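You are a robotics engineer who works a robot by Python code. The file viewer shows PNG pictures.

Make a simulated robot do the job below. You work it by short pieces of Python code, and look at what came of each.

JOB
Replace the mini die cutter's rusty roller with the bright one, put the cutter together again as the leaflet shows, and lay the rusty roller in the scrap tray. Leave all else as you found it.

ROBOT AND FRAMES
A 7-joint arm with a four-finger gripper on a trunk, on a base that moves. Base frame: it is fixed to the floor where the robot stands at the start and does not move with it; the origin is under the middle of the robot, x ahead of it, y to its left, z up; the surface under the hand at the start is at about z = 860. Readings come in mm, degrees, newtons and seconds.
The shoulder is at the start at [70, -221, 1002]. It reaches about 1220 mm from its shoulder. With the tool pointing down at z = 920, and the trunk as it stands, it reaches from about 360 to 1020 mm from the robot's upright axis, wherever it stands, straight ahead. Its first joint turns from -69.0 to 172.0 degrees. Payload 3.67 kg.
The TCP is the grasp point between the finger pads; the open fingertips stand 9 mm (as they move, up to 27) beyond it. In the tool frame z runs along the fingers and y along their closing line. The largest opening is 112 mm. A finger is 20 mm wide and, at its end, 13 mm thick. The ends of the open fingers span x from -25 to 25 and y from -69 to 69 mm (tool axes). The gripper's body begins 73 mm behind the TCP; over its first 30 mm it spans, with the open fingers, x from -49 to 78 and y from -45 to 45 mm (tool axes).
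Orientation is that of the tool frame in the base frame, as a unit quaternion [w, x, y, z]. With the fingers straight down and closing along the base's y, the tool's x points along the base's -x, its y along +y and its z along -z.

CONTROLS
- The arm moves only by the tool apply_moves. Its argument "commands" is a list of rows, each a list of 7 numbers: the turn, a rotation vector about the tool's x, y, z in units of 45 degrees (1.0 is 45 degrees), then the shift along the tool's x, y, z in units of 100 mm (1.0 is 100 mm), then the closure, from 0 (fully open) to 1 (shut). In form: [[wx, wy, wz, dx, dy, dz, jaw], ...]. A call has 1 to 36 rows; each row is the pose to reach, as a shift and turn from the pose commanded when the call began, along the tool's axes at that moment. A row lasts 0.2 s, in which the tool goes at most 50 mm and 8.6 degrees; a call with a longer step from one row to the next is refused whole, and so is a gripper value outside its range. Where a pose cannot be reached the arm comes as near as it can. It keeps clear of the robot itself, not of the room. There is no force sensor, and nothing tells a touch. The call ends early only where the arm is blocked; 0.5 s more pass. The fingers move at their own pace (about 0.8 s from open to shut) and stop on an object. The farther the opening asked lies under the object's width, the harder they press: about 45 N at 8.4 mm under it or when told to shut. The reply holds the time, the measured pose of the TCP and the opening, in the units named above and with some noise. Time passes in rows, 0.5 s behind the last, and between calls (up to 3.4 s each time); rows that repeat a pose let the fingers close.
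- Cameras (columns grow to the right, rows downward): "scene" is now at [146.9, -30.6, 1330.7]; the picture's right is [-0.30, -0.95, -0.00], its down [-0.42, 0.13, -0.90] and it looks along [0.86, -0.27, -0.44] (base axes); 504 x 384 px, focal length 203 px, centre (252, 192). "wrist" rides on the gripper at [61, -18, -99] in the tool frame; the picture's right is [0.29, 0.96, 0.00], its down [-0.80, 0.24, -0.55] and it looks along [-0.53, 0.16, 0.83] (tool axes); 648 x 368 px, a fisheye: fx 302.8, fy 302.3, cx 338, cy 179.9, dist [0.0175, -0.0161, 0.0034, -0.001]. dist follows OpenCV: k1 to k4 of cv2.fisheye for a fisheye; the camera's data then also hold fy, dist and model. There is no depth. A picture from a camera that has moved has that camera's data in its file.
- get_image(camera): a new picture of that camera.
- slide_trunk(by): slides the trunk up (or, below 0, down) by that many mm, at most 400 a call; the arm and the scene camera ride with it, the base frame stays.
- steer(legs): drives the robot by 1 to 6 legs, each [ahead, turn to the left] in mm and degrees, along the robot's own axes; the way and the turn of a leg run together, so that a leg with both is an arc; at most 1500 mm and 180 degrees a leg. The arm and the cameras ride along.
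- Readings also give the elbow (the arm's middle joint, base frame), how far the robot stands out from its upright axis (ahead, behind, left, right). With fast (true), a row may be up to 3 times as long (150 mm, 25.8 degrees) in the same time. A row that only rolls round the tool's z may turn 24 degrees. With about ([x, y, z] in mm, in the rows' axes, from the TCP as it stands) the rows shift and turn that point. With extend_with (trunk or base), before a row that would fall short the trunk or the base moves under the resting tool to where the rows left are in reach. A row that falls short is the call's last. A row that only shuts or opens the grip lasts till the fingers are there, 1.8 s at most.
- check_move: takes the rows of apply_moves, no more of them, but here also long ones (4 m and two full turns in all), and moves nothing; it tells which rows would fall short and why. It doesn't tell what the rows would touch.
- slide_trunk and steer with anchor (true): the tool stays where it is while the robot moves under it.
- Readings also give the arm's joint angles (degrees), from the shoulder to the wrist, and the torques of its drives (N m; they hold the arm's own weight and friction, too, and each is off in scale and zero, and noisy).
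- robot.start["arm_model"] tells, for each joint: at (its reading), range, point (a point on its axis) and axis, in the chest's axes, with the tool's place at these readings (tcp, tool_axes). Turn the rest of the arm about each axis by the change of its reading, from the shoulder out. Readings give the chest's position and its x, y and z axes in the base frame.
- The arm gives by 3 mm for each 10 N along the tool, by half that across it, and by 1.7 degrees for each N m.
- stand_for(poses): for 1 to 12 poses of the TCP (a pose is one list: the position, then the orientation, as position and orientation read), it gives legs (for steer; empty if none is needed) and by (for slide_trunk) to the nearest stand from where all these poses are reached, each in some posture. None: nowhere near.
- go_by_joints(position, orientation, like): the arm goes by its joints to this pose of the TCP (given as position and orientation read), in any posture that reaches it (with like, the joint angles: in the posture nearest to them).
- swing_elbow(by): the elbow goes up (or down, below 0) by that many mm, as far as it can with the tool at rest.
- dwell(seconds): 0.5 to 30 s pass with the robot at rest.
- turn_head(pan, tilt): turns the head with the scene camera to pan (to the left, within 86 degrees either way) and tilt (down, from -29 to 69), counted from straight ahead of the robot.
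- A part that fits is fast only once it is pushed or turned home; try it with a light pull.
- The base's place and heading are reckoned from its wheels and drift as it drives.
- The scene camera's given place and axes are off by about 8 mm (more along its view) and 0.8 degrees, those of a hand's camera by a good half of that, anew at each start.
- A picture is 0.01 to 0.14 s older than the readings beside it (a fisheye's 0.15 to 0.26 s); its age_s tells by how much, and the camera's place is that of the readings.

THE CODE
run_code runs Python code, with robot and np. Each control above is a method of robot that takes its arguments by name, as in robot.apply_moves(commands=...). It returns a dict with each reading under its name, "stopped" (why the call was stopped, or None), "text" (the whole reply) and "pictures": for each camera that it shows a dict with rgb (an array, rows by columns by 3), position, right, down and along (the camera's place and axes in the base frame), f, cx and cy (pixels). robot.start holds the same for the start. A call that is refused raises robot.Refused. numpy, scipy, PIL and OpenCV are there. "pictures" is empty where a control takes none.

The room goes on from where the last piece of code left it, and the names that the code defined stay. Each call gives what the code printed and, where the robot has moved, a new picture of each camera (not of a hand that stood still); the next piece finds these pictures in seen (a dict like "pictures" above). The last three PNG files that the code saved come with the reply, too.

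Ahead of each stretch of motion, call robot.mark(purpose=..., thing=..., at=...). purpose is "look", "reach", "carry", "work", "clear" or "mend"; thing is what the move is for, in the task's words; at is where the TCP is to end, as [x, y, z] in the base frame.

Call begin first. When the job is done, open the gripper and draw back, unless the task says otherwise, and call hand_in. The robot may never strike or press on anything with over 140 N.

Request:
begin()

```text
The code runs in /workdir/runs/start0.
clock: 0.0
position: [634.0, 41.7, 1111.7]
orientation: [-0.001, 0.001, 1.0, 0.0]
opening: 112.1
joint angles: [164.5, -2.5, 28.1, 99.1, -5.6, -66.2, 30.0]
joint torques: [29.99, 14.75, -1.43, -19.08, -0.09, 0.84, 0.49]
elbow: [239.8, -182.5, 1495.3]
trunk travel left (down, up): [-450.0, 390.0]
robot x, y, heading: [6.1, 3.9, 0.3]
stands out: [698.0, 280.0, 300.0, 300.0]
chest position: [0.2, -0.3, 1002.7]
chest axes: [[1.0, 0.0, -0.0001], [0.0, 1.0, 0.0002], [0.0001, -0.0002, 1.0]]
head pan, tilt: [-17.5, 25.8]
at 0 s; pictures: scene, wrist
```

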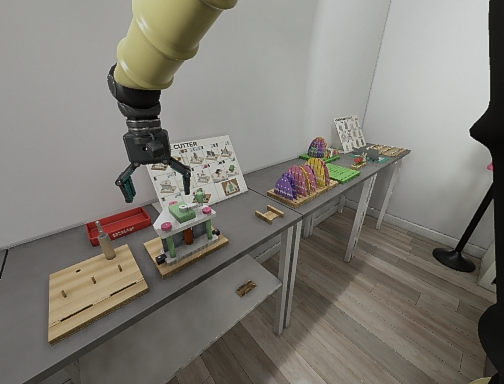

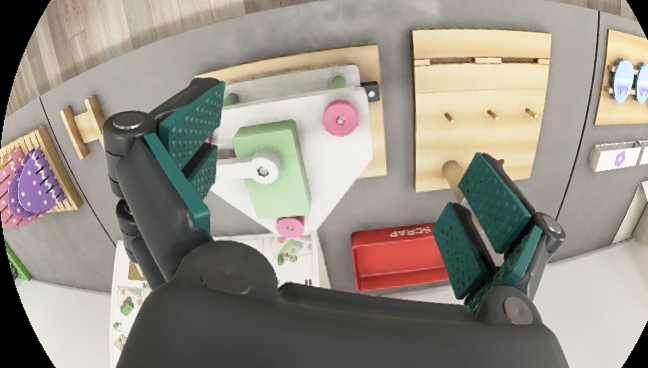

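```python
import numpy as np, cv2
from PIL import Image
print(robot.start.keys())
P=robot.start['pictures']
for k,v in P.items():
    print(k,{a:b for a,b in v.items() if a!='rgb'})
print(robot.start['arm_model'])
def crop(img,x0,y0,x1,y1,s,name):
    im=Image.fromarray(img[y0:y1,x0:x1]).resize((int((x1-x0)*s),int((y1-y0)*s)),Image.LANCZOS); im.save(name)
crop(P['scene']['rgb'],30,120,300,350,4,'a.png')
crop(P['wrist']['rgb'],0,0,648,368,2,'b.png')
```

```text
dict_keys(['stopped', 'text', 'clock', 'position', 'orientation', 'opening', 'joint angles', 'joint torques', 'elbow', 'trunk travel left (down, up)', 'robot x, y, heading', 'stands out', 'chest position', 'chest axes', 'head pan, tilt', 'pictures', 'arm_model'])
scene {'position': array([ 146.9,  -30.6, 1330.7]), 'right': array([-2.999e-01, -9.540e-01, -1.000e-04]), 'down': array([-0.4156,  0.1308, -0.9001]), 'along': array([ 0.8587, -0.2699, -0.4357]), 'f': 202.8, 'cx': 252.0, 'cy': 192.0, 'age_s': 0.051}
wrist {'position': array([ 574. ,   23.3, 1212.2]), 'right': array([-0.2882,  0.9575, -0.0017]), 'down': array([0.7968, 0.2409, 0.5541]), 'along': array([ 0.5309,  0.1583, -0.8324]), 'f': 302.8, 'cx': 338.0, 'cy': 179.9, 'fy': 302.3, 'dist': array([ 0.0175, -0.0161,  0.0034, -0.001 ]), 'model': 'fisheye', 'age_s': 0.236}
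{'at': [164.55, -2.47, 28.06, 99.09, -5.57, -66.17, 29.96], 'range': [[-66.0, 170.0], [-23.0, 147.0], [-147.0, 147.0], [2.0, 144.0], [-164.0, 164.0], [-115.0, 115.0], [-172.0, 172.0]], 'point': [[69.9, -136.0, 0.1], [69.9, -221.3, 0.1], [111.4, -214.6, 150.4], [239.1, -181.6, 491.6], [375.3, -107.1, 462.9], [634.0, 42.1, 331.1], [634.0, 42.1, 276.1]], 'axis': [[0.0, -1.0, 0.0002], [0.9639, 0.0, -0.2663], [0.2661, 0.0433, 0.963], [-0.4636, 0.8816, 0.0885], [0.7925, 0.4572, -0.4036], [0.4999, -0.8661, 0.0003], [0.0005, -0.0001, -1.0]], 'slides': [False, False, False, False, False, False, False], 'tcp': [634.1, 42.1, 109.6], 'tool_axes': [[-1.0, -0.0006, -0.0005], [-0.0006, 1.0, -0.0001], [0.0005, -0.0001, -1.0]]}
at 0 s; pictures: a.png, b.png
```

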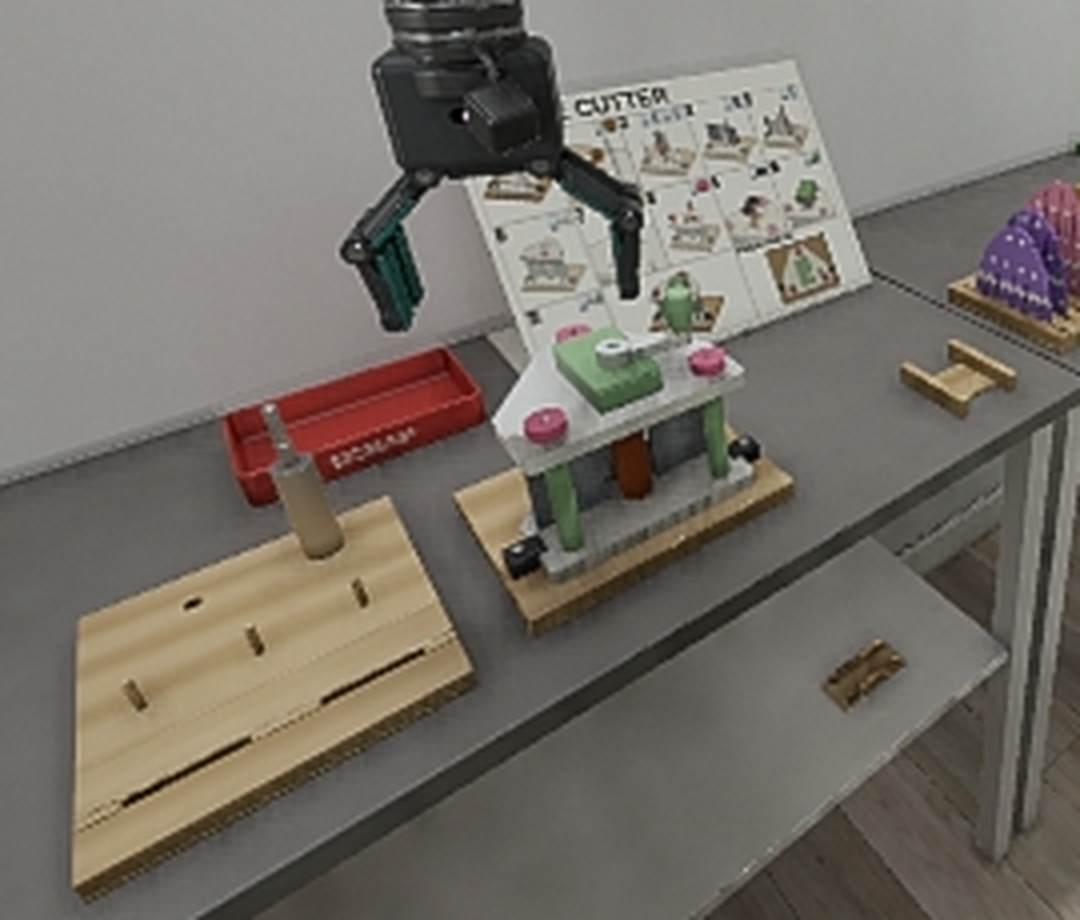

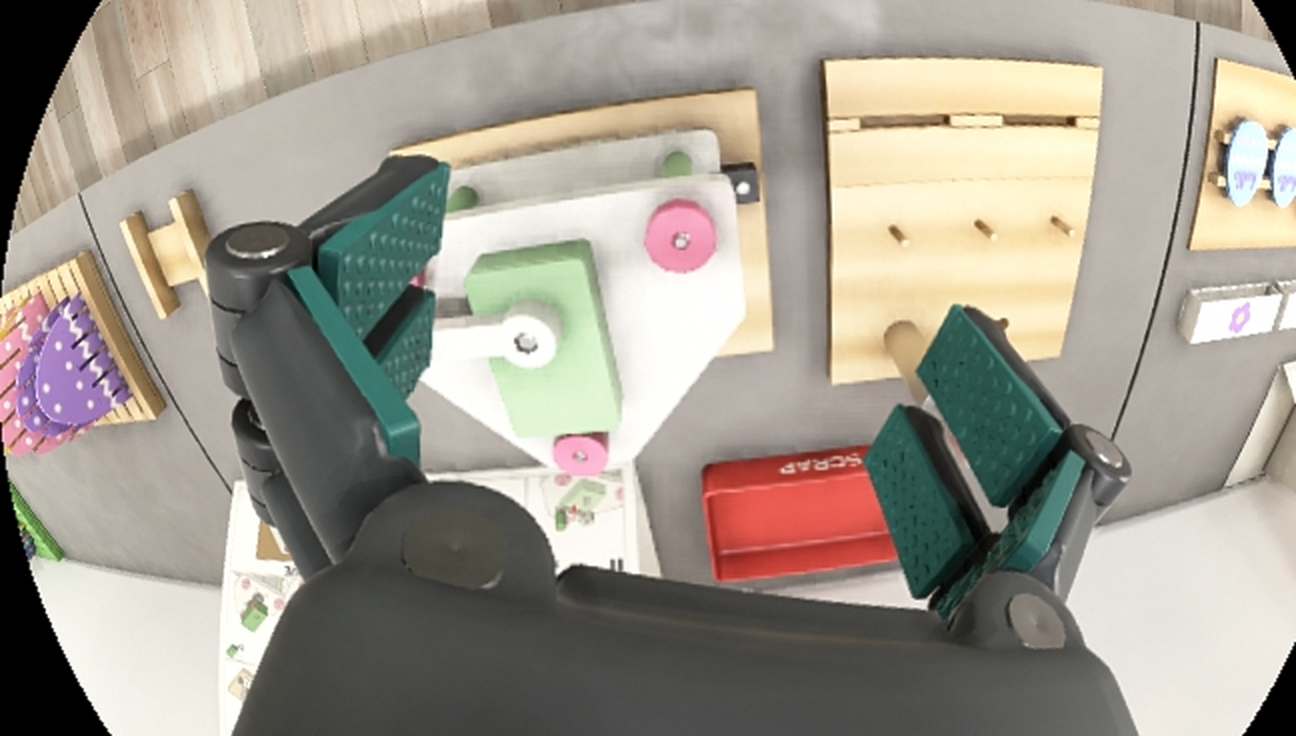

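```python
from scipy.spatial.transform import Rotation as Rot
def ray(c,u,v):
    if c.get('model')=='fisheye':
        K=np.array([[c['f'],0,c['cx']],[0,c['fy'],c['cy']],[0,0,1.]])
        xd=(u-c['cx'])/c['f']; yd=(v-c['cy'])/c['fy']; td=np.hypot(xd,yd); k=c['dist']; t=td
        for _ in range(20):
            t=t-(t*(1+k[0]*t**2+k[1]*t**4+k[2]*t**6+k[3]*t**8)-td)/(1+3*k[0]*t**2+5*k[1]*t**4+7*k[2]*t**6+9*k[3]*t**8)
        s=np.sin(t)/max(td,1e-9); d=np.array([xd*s,yd*s,np.cos(t)])
    else:
        d=np.array([(u-c['cx'])/c['f'],(v-c['cy'])/c['f'],1.])
    w=d[0]*c['right']+d[1]*c['down']+d[2]*c['along']
    return w/np.linalg.norm(w)
def proj(c,p):
    p=np.asarray(p,float); d=p-c['position']
    x=d@c['right'];y=d@c['down'];z=d@c['along']
    if c.get('model')=='fisheye':
        r=np.hypot(x,y); t=np.arctan2(r,z); k=c['dist']
        td=t*(1+k[0]*t**2+k[1]*t**4+k[2]*t**6+k[3]*t**8)
        return np.stack([c['cx']+c['f']*td*x/np.maximum(r,1e-9), c['cy']+c['fy']*td*y/np.maximum(r,1e-9)],-1)
    return np.stack([c['cx']+c['f']*x/z,c['cy']+c['f']*y/z],-1)
def onz(c,u,v,z):
    d=ray(c,u,v); return c['position']+d*(z-c['position'][2])/d[2]
def tri(obs):
    A=np.zeros((3,3));b=np.zeros(3)
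    for c,u,v in obs:
        d=ray(c,u,v);M=np.eye(3)-np.outer(d,d);A+=M;b+=M@c['position']
    p=np.linalg.solve(A,b)
    return p,[np.round(proj(c,p)-[u,v],1) for c,u,v in obs]
def avg(cam,n=8):
    L=[]
    for i in range(n):
        r=robot.get_image(camera=cam); c=r['pictures'][cam]; L.append(c)
    out=dict(c); out['rgb']=np.mean([l['rgb'].astype(float) for l in L],0).round().astype(np.uint8)
    for k in ['position','right','down','along']:
        out[k]=np.mean([l[k] for l in L],0)
    return out
np.set_printoptions(precision=2,suppress=True,linewidth=160)
S0=avg('scene'); W0=avg('wrist')
crop(S0['rgb'],135,125,255,215,10,'a.png')
crop(S0['rgb'],135,180,240,285,10,'b.png')
crop(W0['rgb'],170,20,420,270,4,'c.png')
print(S0['position'],W0['position'])
```

```text
[ 146.9  -30.6 1330.7] [ 574.    23.3 1212.2]
at 0 s; pictures: a.png, b.png, c.png
```

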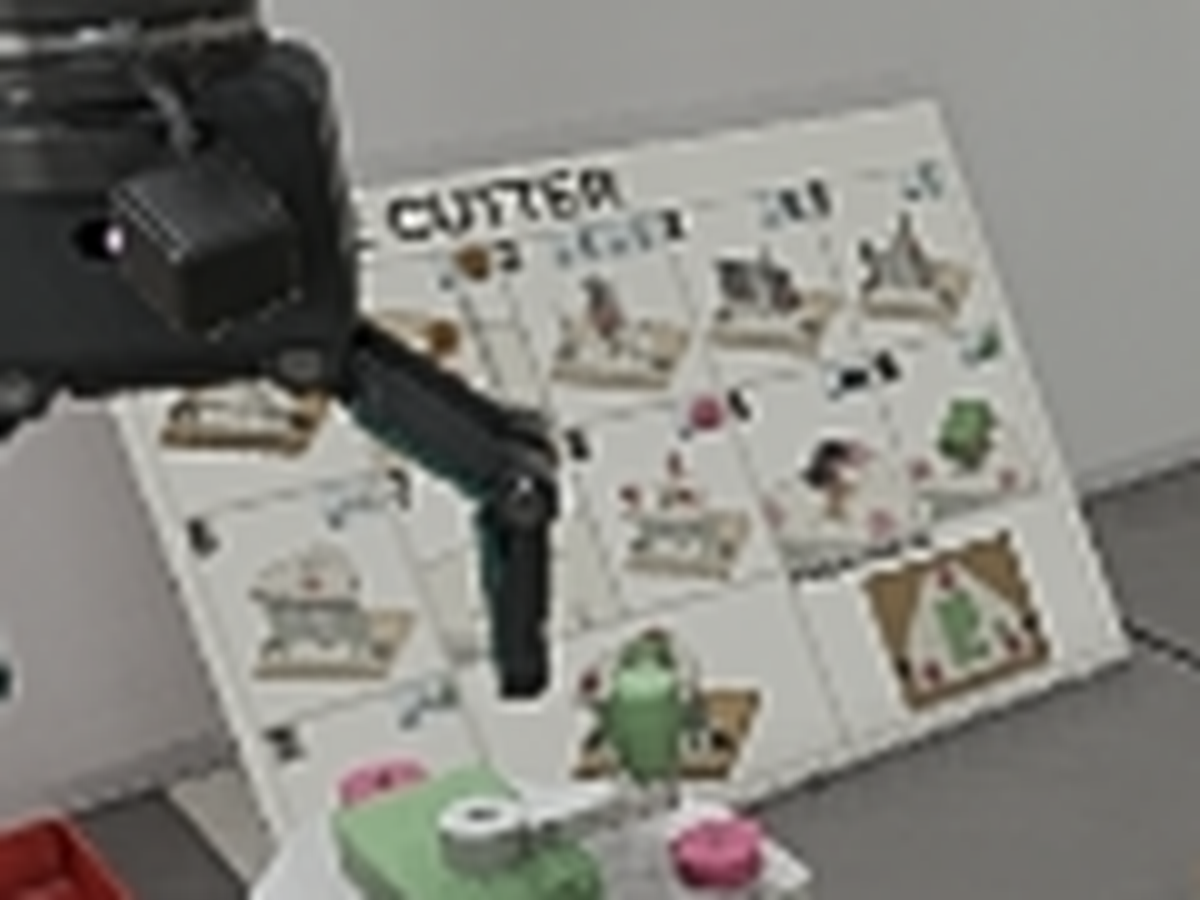

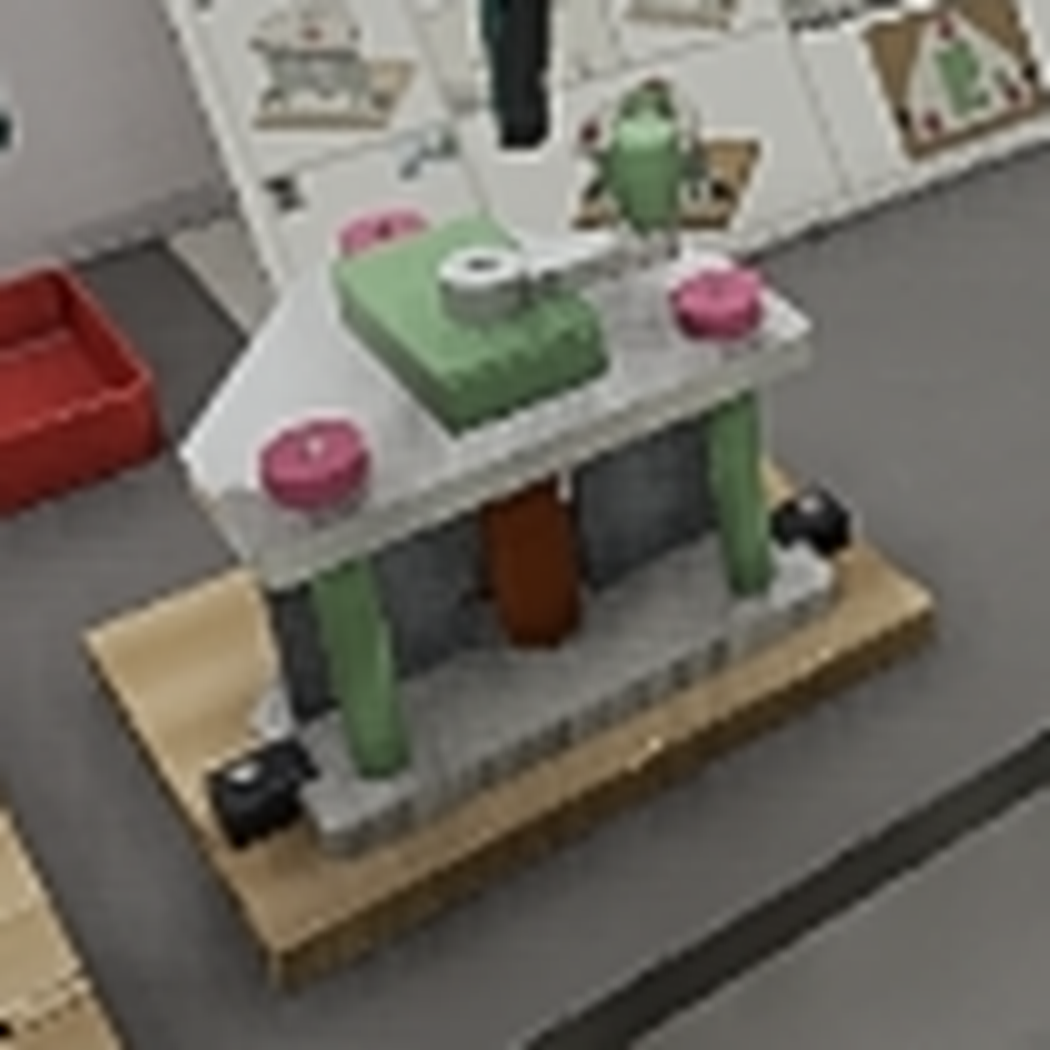

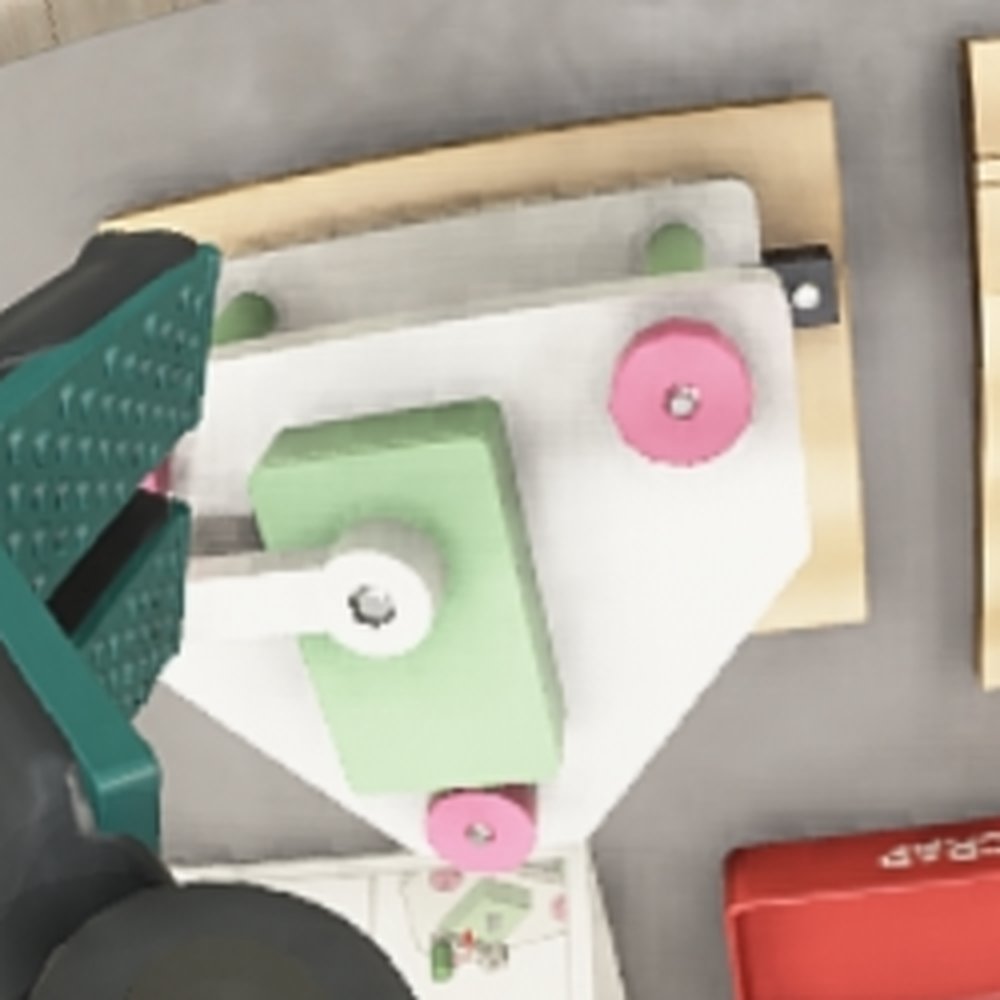

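```python
def sb(x,y): return (S0,135+x/10-0.45,180+y/10-0.45)
def sa(x,y): return (S0,135+x/10-0.45,125+y/10-0.45)
def wc(x,y): return (W0,170+x/4-0.375,20+y/4-0.375)
print('nutL',tri([sb(315,443),wc(682,402)]))
print('nutB',tri([sb(385,228),wc(480,833)]))
print('hub',tri([sb(482,264),wc(373,605)]))
print('board FL',tri([sb(275,955),wc(830,97)]))
print('board BL',tri([sb(83,637),wc(866,620)]))
print('latchL',tri([sb(245,773),wc(806,295)]))
print('top corner',tri([sb(183,455),wc(808,550)]))
for n,(x,y) in dict(TR=(935,100),BR=(1130,655),BL=(280,840)).items():
    c,u,v=sa(x,y); print(n,onz(c,u,v,860),onz(c,u,v,1050))
print(onz(W0,318,231,860))
```

```text
nutL (array([ 651.04,   51.  , 1014.69]), [array([ 1.3, -0.2]), array([4.5, 0.8])])
nutB (array([ 749.76,   35.7 , 1026.81]), [array([ 0.7, -0.2]), array([2.4, 0.1])])
hub (array([ 690.42,    6.05, 1041.09]), [array([ 0.4, -0.2]), array([ 1.7, -0.1])])
board FL (array([605.08,  80.23, 881.95]), [array([ 1.8, -0.3]), array([4. , 0.9])])
board BL (array([755.92, 147.88, 887.82]), [array([2., 0.]), array([4.2, 1.6])])
latchL (array([655.12,  88.1 , 904.4 ]), [array([ 1.7, -0.2]), array([4.1, 1. ])])
top corner (array([681.72,  88.89, 997.64]), [array([ 1.9, -0. ]), array([5.6, 1.7])])
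TR [2782.58 -536.69  860.  ] [1718.67 -332.4  1050.  ]
BR [1105.04 -306.4   860.  ] [ 718.29 -195.08 1050.  ]
BL [1031.75  118.77  860.  ] [ 674.58   58.48 1050.  ]
[901.66  88.02 860.  ]
at 0 s; pictures: none, as the robot has not moved
```

```python
from scipy.optimize import least_squares
# leaflet: origin BL, yaw, lean, width, height
def leafpts(p):
    x,y,yaw,lean,w,h=p
    n=np.array([np.cos(yaw),np.sin(yaw),0]); r=np.array([np.sin(yaw),-np.cos(yaw),0]); up=n*np.sin(lean)+np.array([0,0,np.cos(lean)])
    o=np.array([x,y,864.]); return o,r,up,w,h
def res(p):
    o,r,up,w,h=leafpts(p); R=[]
    R+=list(proj(S0,o+r*w)-sa(1130,655)[1:]); R+=list(proj(S0,o+r*w+up*h)-sa(935,100)[1:])
    R+=list(proj(W0,o)-np.array([316,231]))
    def linedist(c,a,b,q):
        A=proj(c,a);B=proj(c,b);d=(B-A)/np.linalg.norm(B-A);e=np.array(q)-A;return d[0]*e[1]-d[1]*e[0]
    R+=[linedist(S0,o,o+up*h,sa(105,395)[1:]),linedist(S0,o,o+up*h,sa(270,820)[1:]),linedist(S0,o+up*h,o+up*h+r*w,sa(360,188)[1:])]
    return R
s=least_squares(res,[900,88,.42,.4,440,300]); print(s.x,np.degrees(s.x[2:4]),s.fun)
o,r_,up,w,h=leafpts(s.x); LEAF=(o,r_,up,w,h); print(o,o+r_*w,o+up*h,o+r_*w+up*h)
# crank handle
for z in (1060,1080,1100): print(z,onz(*sb(640,130),z), onz(*sb(645,235),z-45))
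crop(S0['rgb'],60,195,160,275,10,'a.png')
crop(S0['rgb'],240,190,300,235,14,'b.png')
```

```text
[898.61  85.02   0.48   0.5  440.15 312.14] [27.25 28.77] [ 0.23 -0.3  -0.34 -0.17  0.51 -0.03 -0.4  -0.79 -0.23]
[898.61  85.02 864.  ] [1100.15 -306.28  864.  ] [1032.18  153.82 1137.6 ] [1233.72 -237.48 1137.6 ]
1060 [ 725.61  -41.79 1060.  ] [ 742.43  -39.52 1015.  ]
1080 [ 682.85  -40.96 1080.  ] [ 704.7   -38.95 1035.  ]
1100 [ 640.1   -40.14 1100.  ] [ 666.97  -38.39 1055.  ]
at 0 s; pictures: a.png, b.png
```

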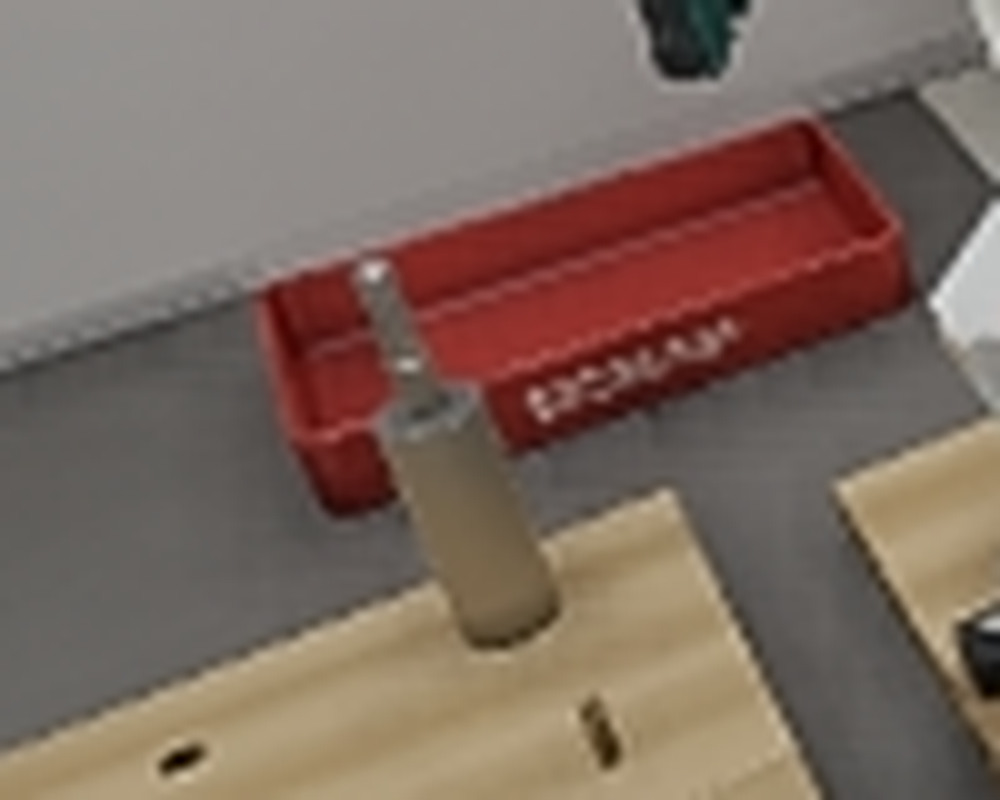

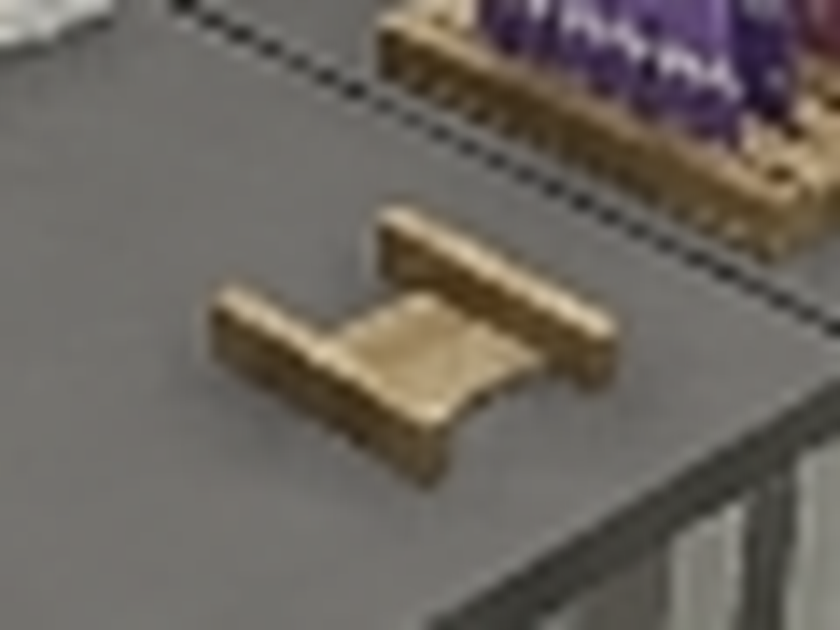

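```python
from scipy.spatial.transform import Slerp
import pickle
def q2R(q): return Rot.from_quat([q[1],q[2],q[3],q[0]]).as_matrix()
def R2q(R):
    q=Rot.from_matrix(R).as_quat(); return [q[3],q[0],q[1],q[2]]
RD=np.diag([-1.,1,-1])
def Rz(a): return Rot.from_euler('z',a,degrees=True).as_matrix()
def Ry(a): return Rot.from_euler('y',a,degrees=True).as_matrix()
def Rx(a): return Rot.from_euler('x',a,degrees=True).as_matrix()
def ori(yaw,pitch=0,roll=0): return Rz(yaw)@Ry(-pitch)@Rx(roll)@RD   # pitch>0: fingers point forward
class St: pass
st=St(); st.p=np.array([634.05,41.9,1111.9]); st.R=RD.copy(); st.j=0.; st.last=robot.start
def mkrows(wps,p0=None,R0=None,j0=None):
    p0=st.p if p0 is None else p0; R0=st.R if R0 is None else R0; j=st.j if j0 is None else j0
    p,R=p0,R0; rows=[]; poses=[]
    for w in wps:
        p1=np.array(w.get('p',p),float); R1=w.get('R',R); j1=w.get('j',j); v=w.get('v',40); a=w.get('a',7.5)
        rv=Rot.from_matrix(R.T@R1).as_rotvec(); 
        if 'rv' in w: rv=np.radians(np.array(w['rv'],float)); R1=R@Rot.from_rotvec(rv).as_matrix()
        n=max(1,int(np.ceil(np.linalg.norm(p1-p)/v-1e-6)),int(np.ceil(np.degrees(np.linalg.norm(rv))/a-1e-6)),w.get('n',1))
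        for i in range(1,n+1):
            t=i/n; pp=p+(p1-p)*t; RR=R@Rot.from_rotvec(rv*t).as_matrix()
            jj=j1 if w.get('jnow',False) else j+(j1-j)*t
            poses.append((pp,RR,jj))
        p,R,j=p1,R1,j1
    return poses
def torows(poses,p0,R0):
    rows=[];prev=np.zeros(3)
    for pp,RR,jj in poses:
        rv=Rot.from_matrix(R0.T@RR).as_rotvec(); n=np.linalg.norm(rv)
        if n>1e-6:
            alt=rv-2*np.pi*rv/n
            if np.linalg.norm(alt-prev)<np.linalg.norm(rv-prev): rv=alt
        prev=rv
        rows.append([float(x) for x in list(np.degrees(rv)/45)+list(R0.T@(pp-p0)/100)+[min(1,max(0,jj))]])
    return rows
LOG=[]
def show(r):
    pm=np.array(r['position']);Rm=q2R(r['orientation'])
    e=np.degrees(Rot.from_matrix(Rm@st.R.T).as_rotvec())
    print('t',r['clock'],'pos',pm,'err',pm-st.p,'rot err',e,'open',r['opening'],'stopped',r['stopped'])
    print('   q',r['joint angles'],'tau',r['joint torques'],'chest z',r['chest position'][2])
def go(wps,quiet=False):
    poses=mkrows(wps)
    while poses:
        ch=poses[:36]; poses=poses[36:]
        r=robot.apply_moves(commands=torows(ch,st.p,st.R))
        st.p,st.R,st.j=ch[-1]; st.last=r; LOG.append((st.p.copy(),st.R.copy(),st.j,{k:v for k,v in r.items() if k!='pictures'}))
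        if r['stopped'] or 'short' in r['text']:
            print(r['text']); break
    if not quiet: show(r)
    return r
def chk(wps,**k):
    poses=mkrows([dict(w,v=1e4,a=170) for w in wps],**k)
    r=robot.check_move(commands=torows(poses,st.p,st.R)); print(r['text'])
CAMT=np.array([61,-18,-99.])
def campose(cp,R): return np.array(cp)-R@CAMT
o,r_,up,w,h=LEAF; nl=np.cross(r_,up); print(nl)
Rl=ori(15,33)
def leafview(sx,sy,d): return campose(o+r_*sx+up*sy+nl*d,Rl)
def simview(p,R):
    c=dict(W0); Rt=RD.T
    Rw=q2R(robot.start['orientation'])
    for k in ['right','down','along']: c[k]=R@(Rw.T@W0[k])
    c['position']=p+R@CAMT; return c
for sx in (110,330):
    p=leafview(sx,175,250); c=simview(p,Rl); print(p,c['position'])
    print([proj(c,o+r_*a+up*b).round() for a in (sx-110,sx+110) for b in (0,312)])
chk([dict(p=[700,0,1160],R=ori(5,10)),dict(p=leafview(110,175,250),R=Rl),dict(p=leafview(330,175,250))])
```

```text
[-0.78 -0.4   0.48]
[ 925.89  -29.95 1087.92] [ 829.05  -74.54 1137.73]
[array([492.,  -0.]), array([442., 320.]), array([267., -35.]), array([215., 282.])]
[1026.63 -225.54 1087.92] [ 929.79 -270.12 1137.73]
[array([492.,  -0.]), array([442., 320.]), array([267., -35.]), array([215., 282.])]
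every row is in reach
at 0 s; pictures: scene, wrist
```

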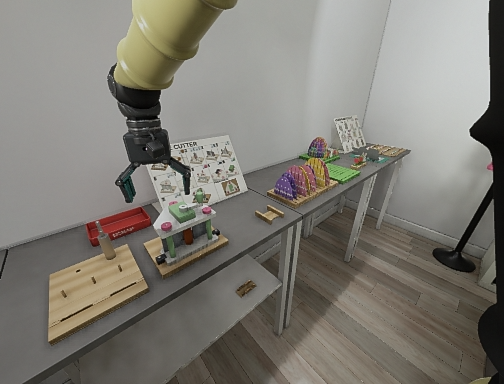

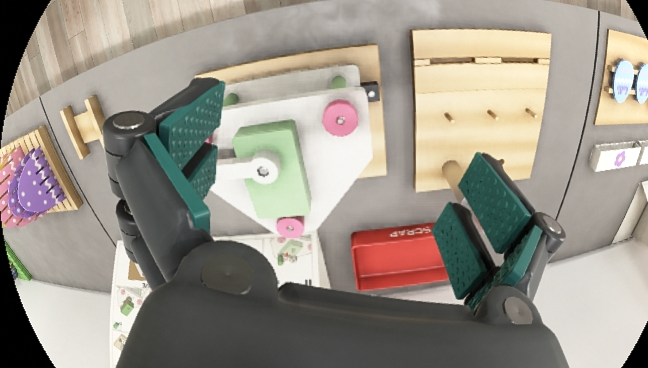

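```python
VIEWS={'S0':S0,'W0':W0}
def snap(name,cam='wrist',n=6):
    c=avg(cam,n); c['tcp']=st.p.copy(); c['Rt']=st.R.copy(); c['jaw']=st.j; c['meas']=(np.array(st.last['position']),q2R(st.last['orientation'])); VIEWS[name]=c; return c
W0['tcp']=st.p.copy(); W0['Rt']=st.R.copy(); W0['jaw']=0
Rl=ori(18,30)
robot.mark(purpose='look',thing='leaflet',at=list(leafview(110,170,260)))
go([dict(p=[690,5,1175],R=ori(8,5),v=35)])
W1=snap('W1')
go([dict(p=[820,-20,1150],R=ori(15,22)),dict(p=leafview(110,170,260),R=Rl)])
W2=snap('W2')
def rectleaf(c,x0,x1,y0,y1,s,name):
    o,r_,up,w,h=LEAF
    X,Y=np.meshgrid(np.arange(x0,x1,1/s),np.arange(y1,y0,-1/s))
    uv=proj(c,o+X[...,None]*r_+Y[...,None]*up).astype(np.float32)
    im=cv2.remap(c['rgb'],uv[...,0],uv[...,1],cv2.INTER_LANCZOS4); Image.fromarray(im).save(name); return im
crop(W1['rgb'],0,0,648,368,2,'a.png')
rectleaf(W2,-20,280,-10,330,4,'b.png');
```

```text
t 1.1 pos [ 690.     4.5 1173.6] err [ 0.  -0.5 -1.4] rot err [-0.02  0.05  0.27] open 112.1 stopped None
   q [163.2, 1.1, 27.0, 91.3, -10.7, -69.7, 20.5] tau [32.2, 11.3, -0.4, -19.22, -0.23, 0.93, 0.59] chest z 1002.7
t 3.0 pos [ 912.1  -30.8 1083.6] err [1.22 0.11 0.68] rot err [-0.03  0.18  0.23] open 112.1 stopped None
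   q [146.7, 4.0, 23.1, 82.3, -21.3, -39.0, 8.6] tau [44.17, 6.54, 1.99, -19.39, -0.2, 1.59, 0.55] chest z 1002.7
at 3 s; pictures: scene, wrist, a.png, b.png
```

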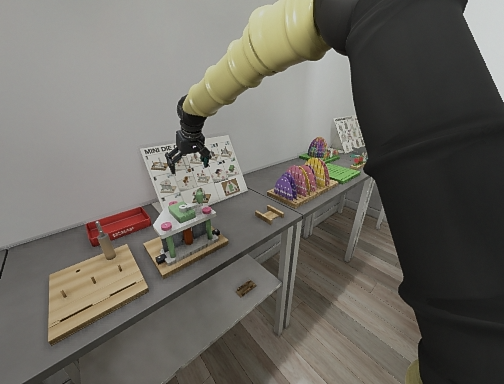

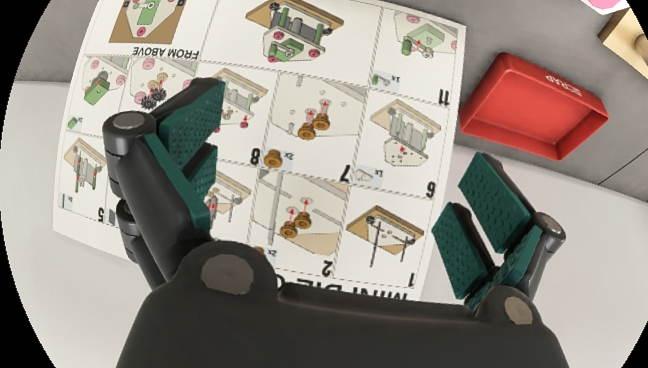

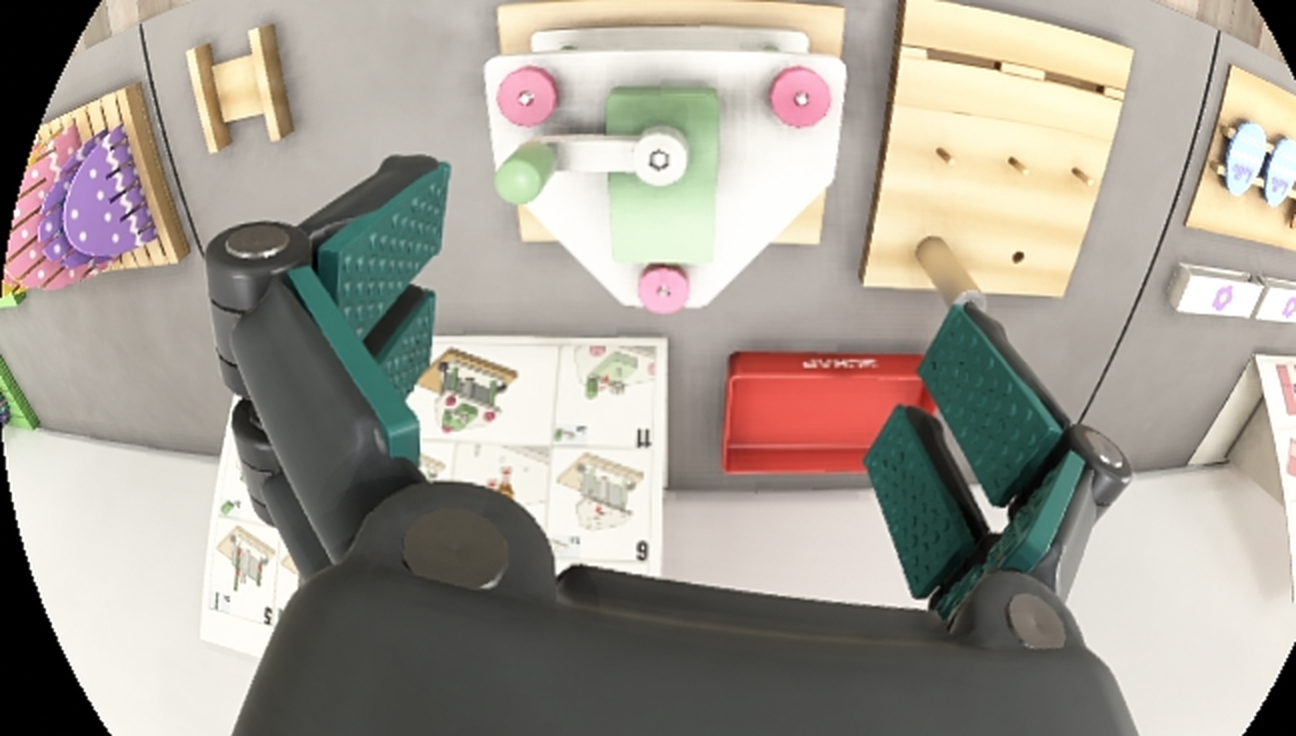

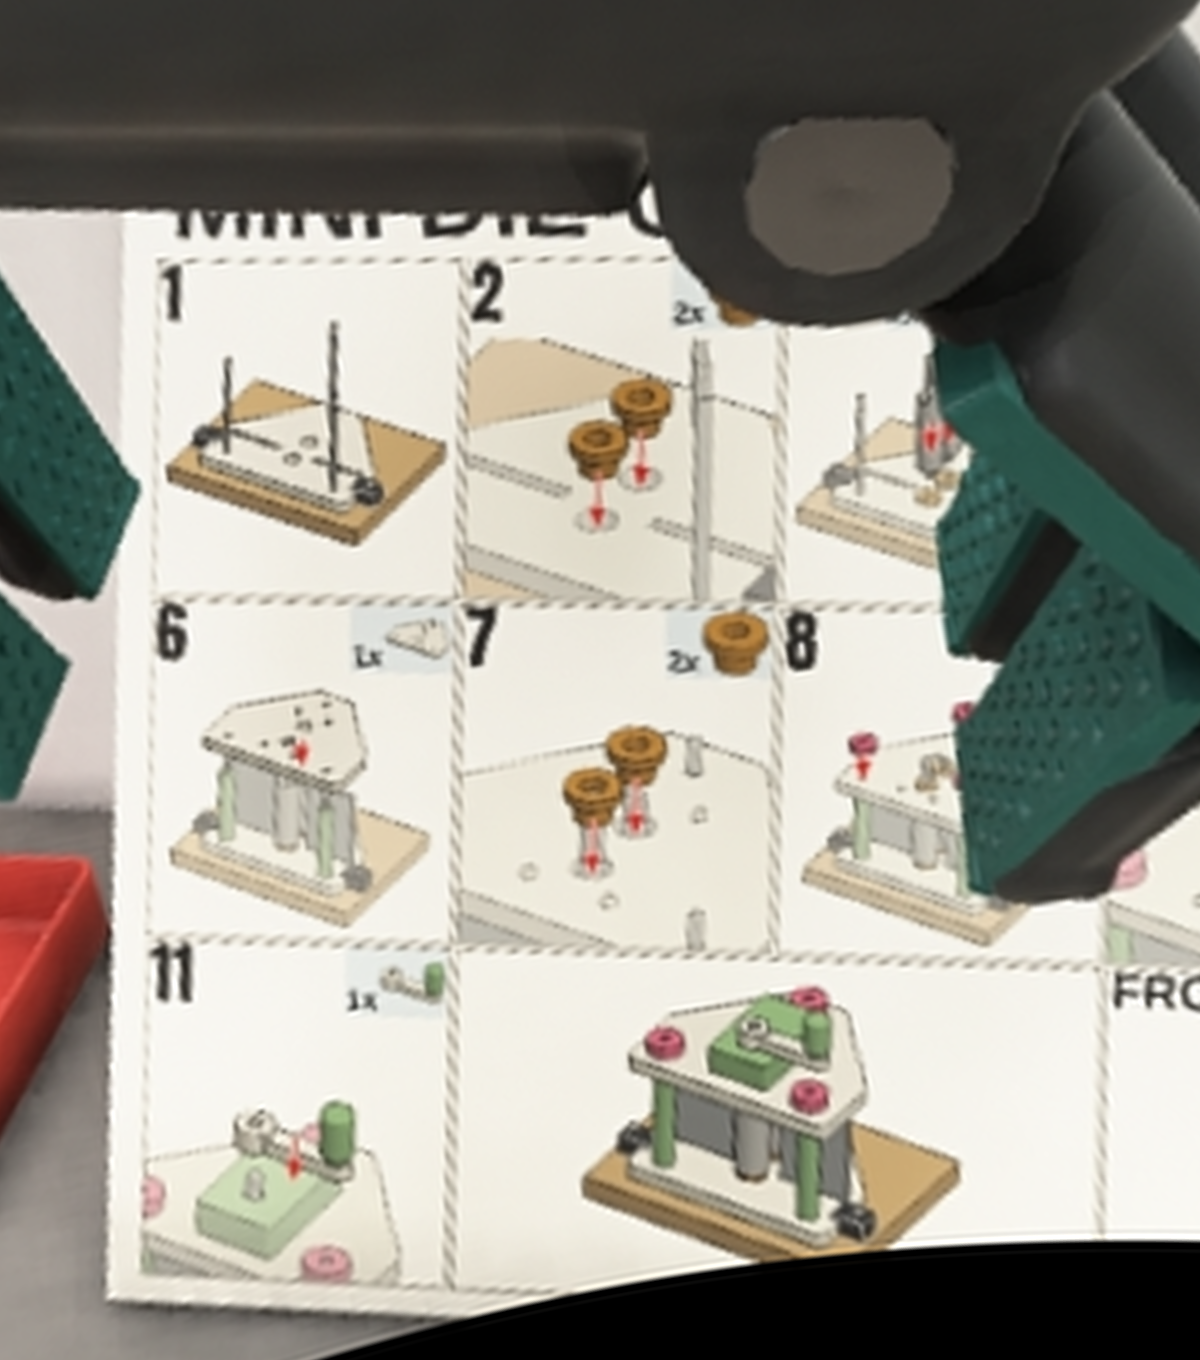

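```python
robot.mark(purpose='look',thing='leaflet',at=list(leafview(300,180,225)))
go([dict(p=leafview(300,180,225),R=Rl)])
W3=snap('W3',n=10)
rectleaf(W3,160,450,0,310,4.5,'a.png');
rectleaf(W3,165,360,100,300,7,'b.png');
```

```text
t 4.6 pos [1027.9 -183.1 1075.2] err [-1.53  0.47  0.36] rot err [-0.01  0.07  0.23] open 112.1 stopped None
   q [134.4, 12.6, 23.6, 62.3, -23.2, -48.2, -5.0] tau [52.91, 0.16, 4.73, -18.72, -0.14, 1.7, 0.47] chest z 1002.7
at 5 s; pictures: scene, wrist, a.png, b.png
```

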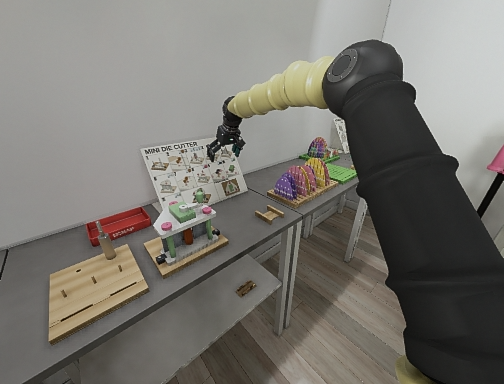

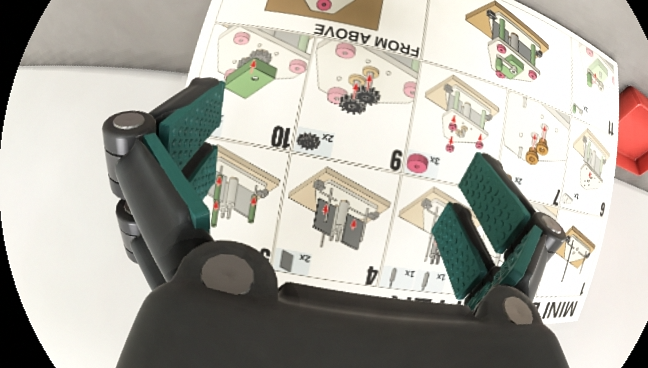

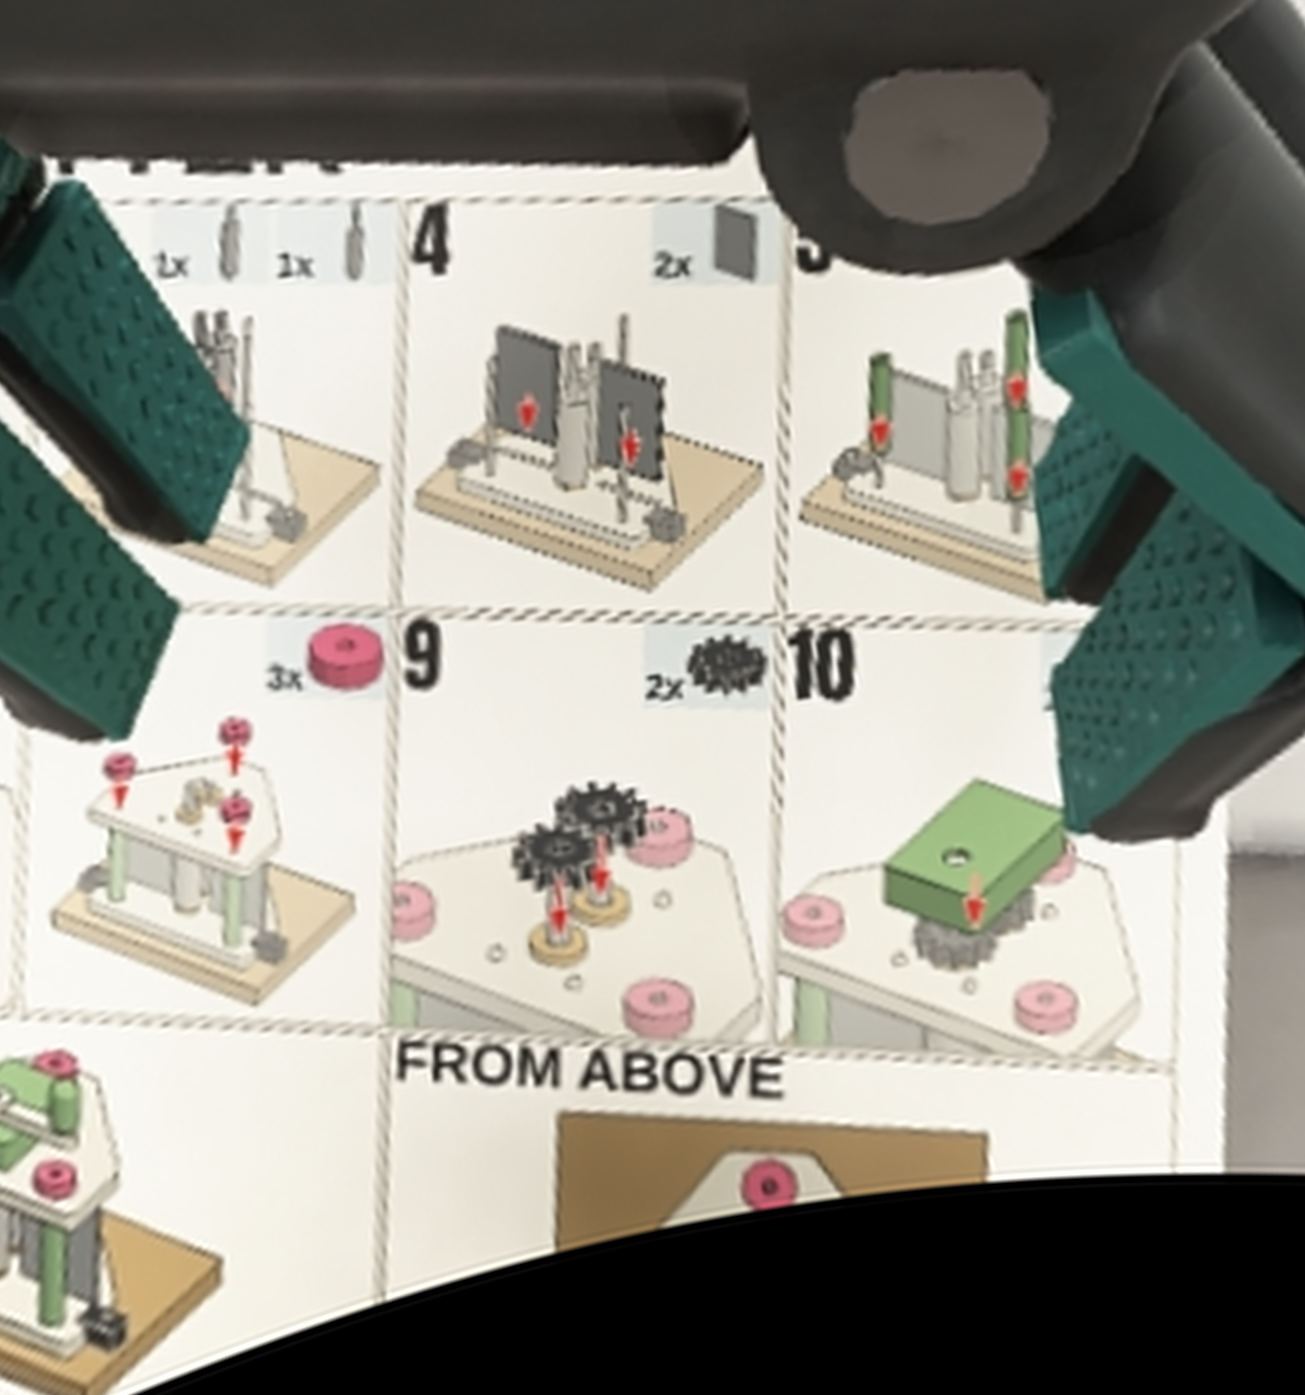

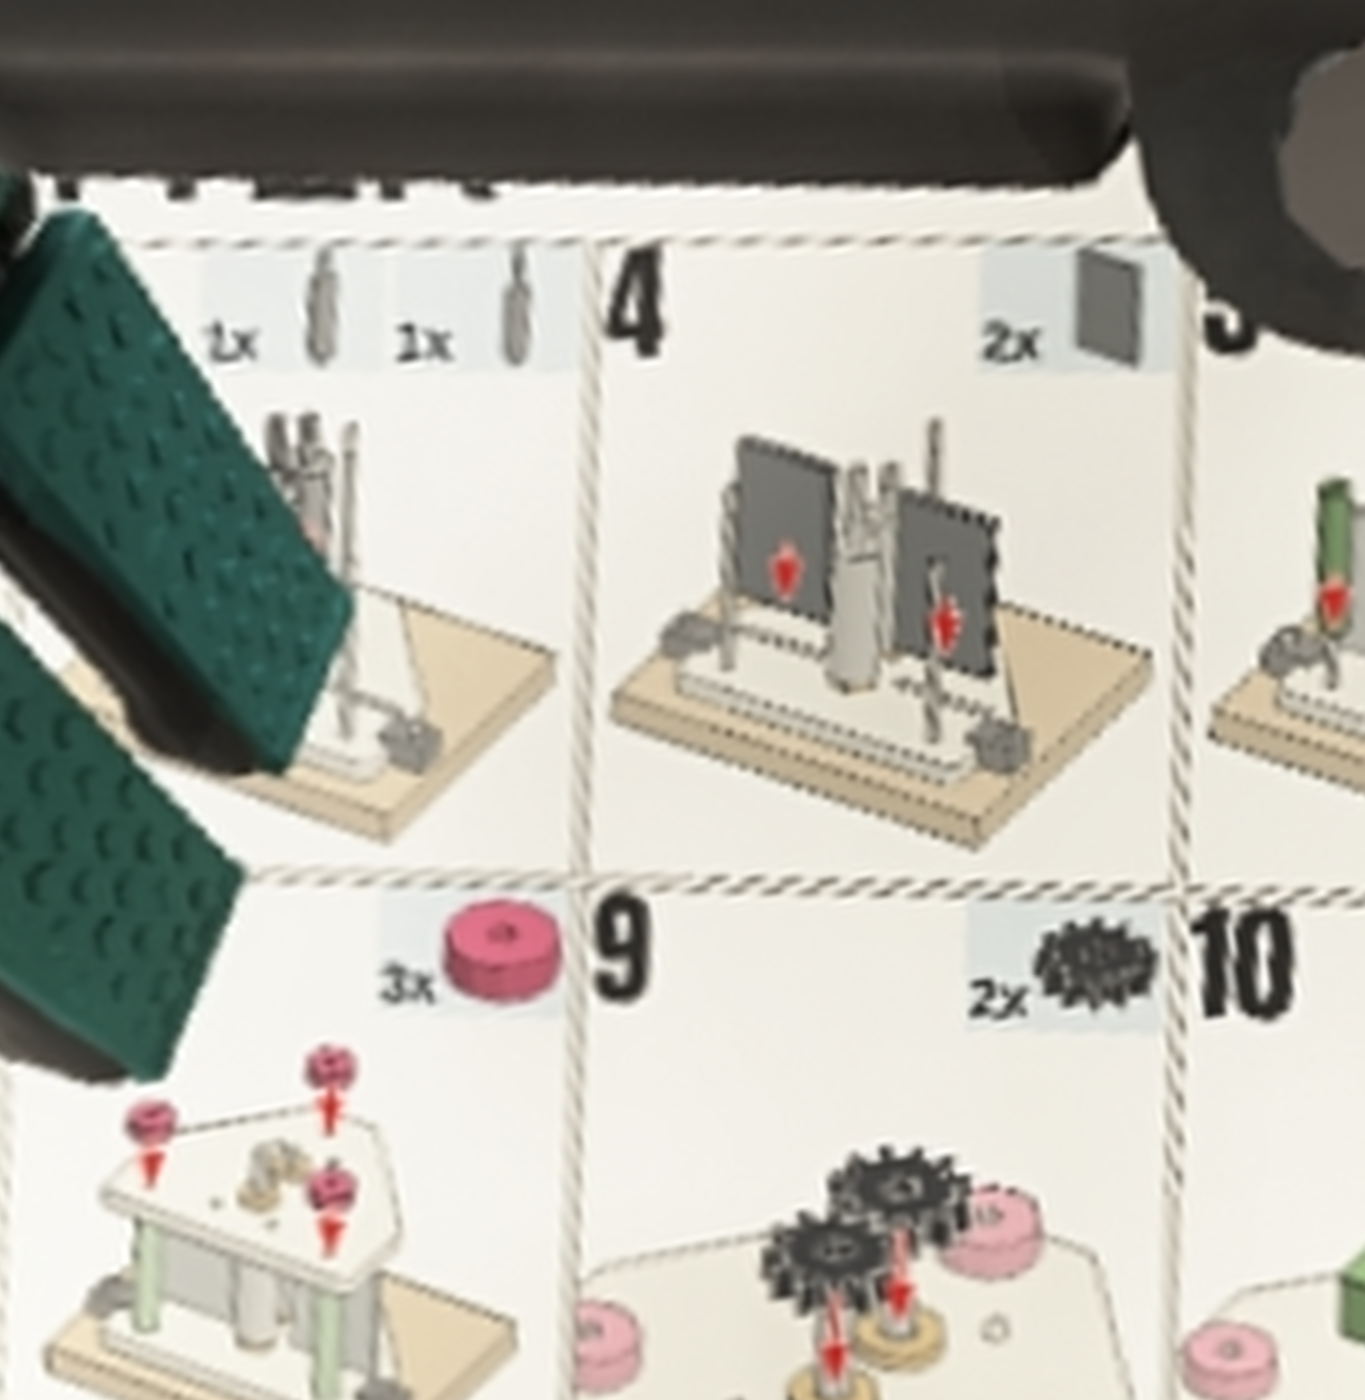

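```python
for i in range(3):
    r=robot.get_image(camera='wrist'); print({k:v for k,v in r.items() if k not in('pictures',)}); c=r['pictures']['wrist']; print(c['position'],c['right'],c['along'])
for n in ['W0','W1','W2','W3']:
    c=VIEWS[n]; Rc=np.stack([c['right'],c['down'],c['along']],1)
    if 'meas' in c:
        p,R=c['meas']; print(n,R.T@(c['position']-p)); print(np.array2string(R.T@Rc,precision=4))
crop(W1['rgb'],230,0,440,170,6,'a.png')
crop(W1['rgb'],420,0,580,170,6,'b.png')
crop(W1['rgb'],80,0,170,90,10,'c.png')
```

```text
{'stopped': None, 'text': 'taken', 'taken': ''}
[ 936.7 -231.8 1131.7] [-0.54  0.83 -0.14] [ 0.78  0.43 -0.46]
{'stopped': None, 'text': 'taken', 'taken': ''}
[ 936.7 -231.8 1131.7] [-0.54  0.83 -0.14] [ 0.78  0.43 -0.46]
{'stopped': None, 'text': 'taken', 'taken': ''}
[ 936.7 -231.8 1131.7] [-0.54  0.83 -0.14] [ 0.78  0.43 -0.46]
W1 [  60.71  -17.26 -100.  ]
[[ 0.2863 -0.7978 -0.5304]
 [ 0.9582  0.2393  0.1572]
 [ 0.0016 -0.5533  0.833 ]]
W2 [ 60.87 -17.89 -98.76]
[[ 0.2886 -0.7976 -0.5297]
 [ 0.9574  0.2396  0.161 ]
 [-0.0014 -0.5536  0.8328]]
W3 [ 60.08 -17.72 -99.79]
[[ 0.2876 -0.7976 -0.5302]
 [ 0.9578  0.2387  0.1603]
 [-0.0014 -0.554   0.8325]]
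at 5 s; pictures: a.png, b.png, c.png
```

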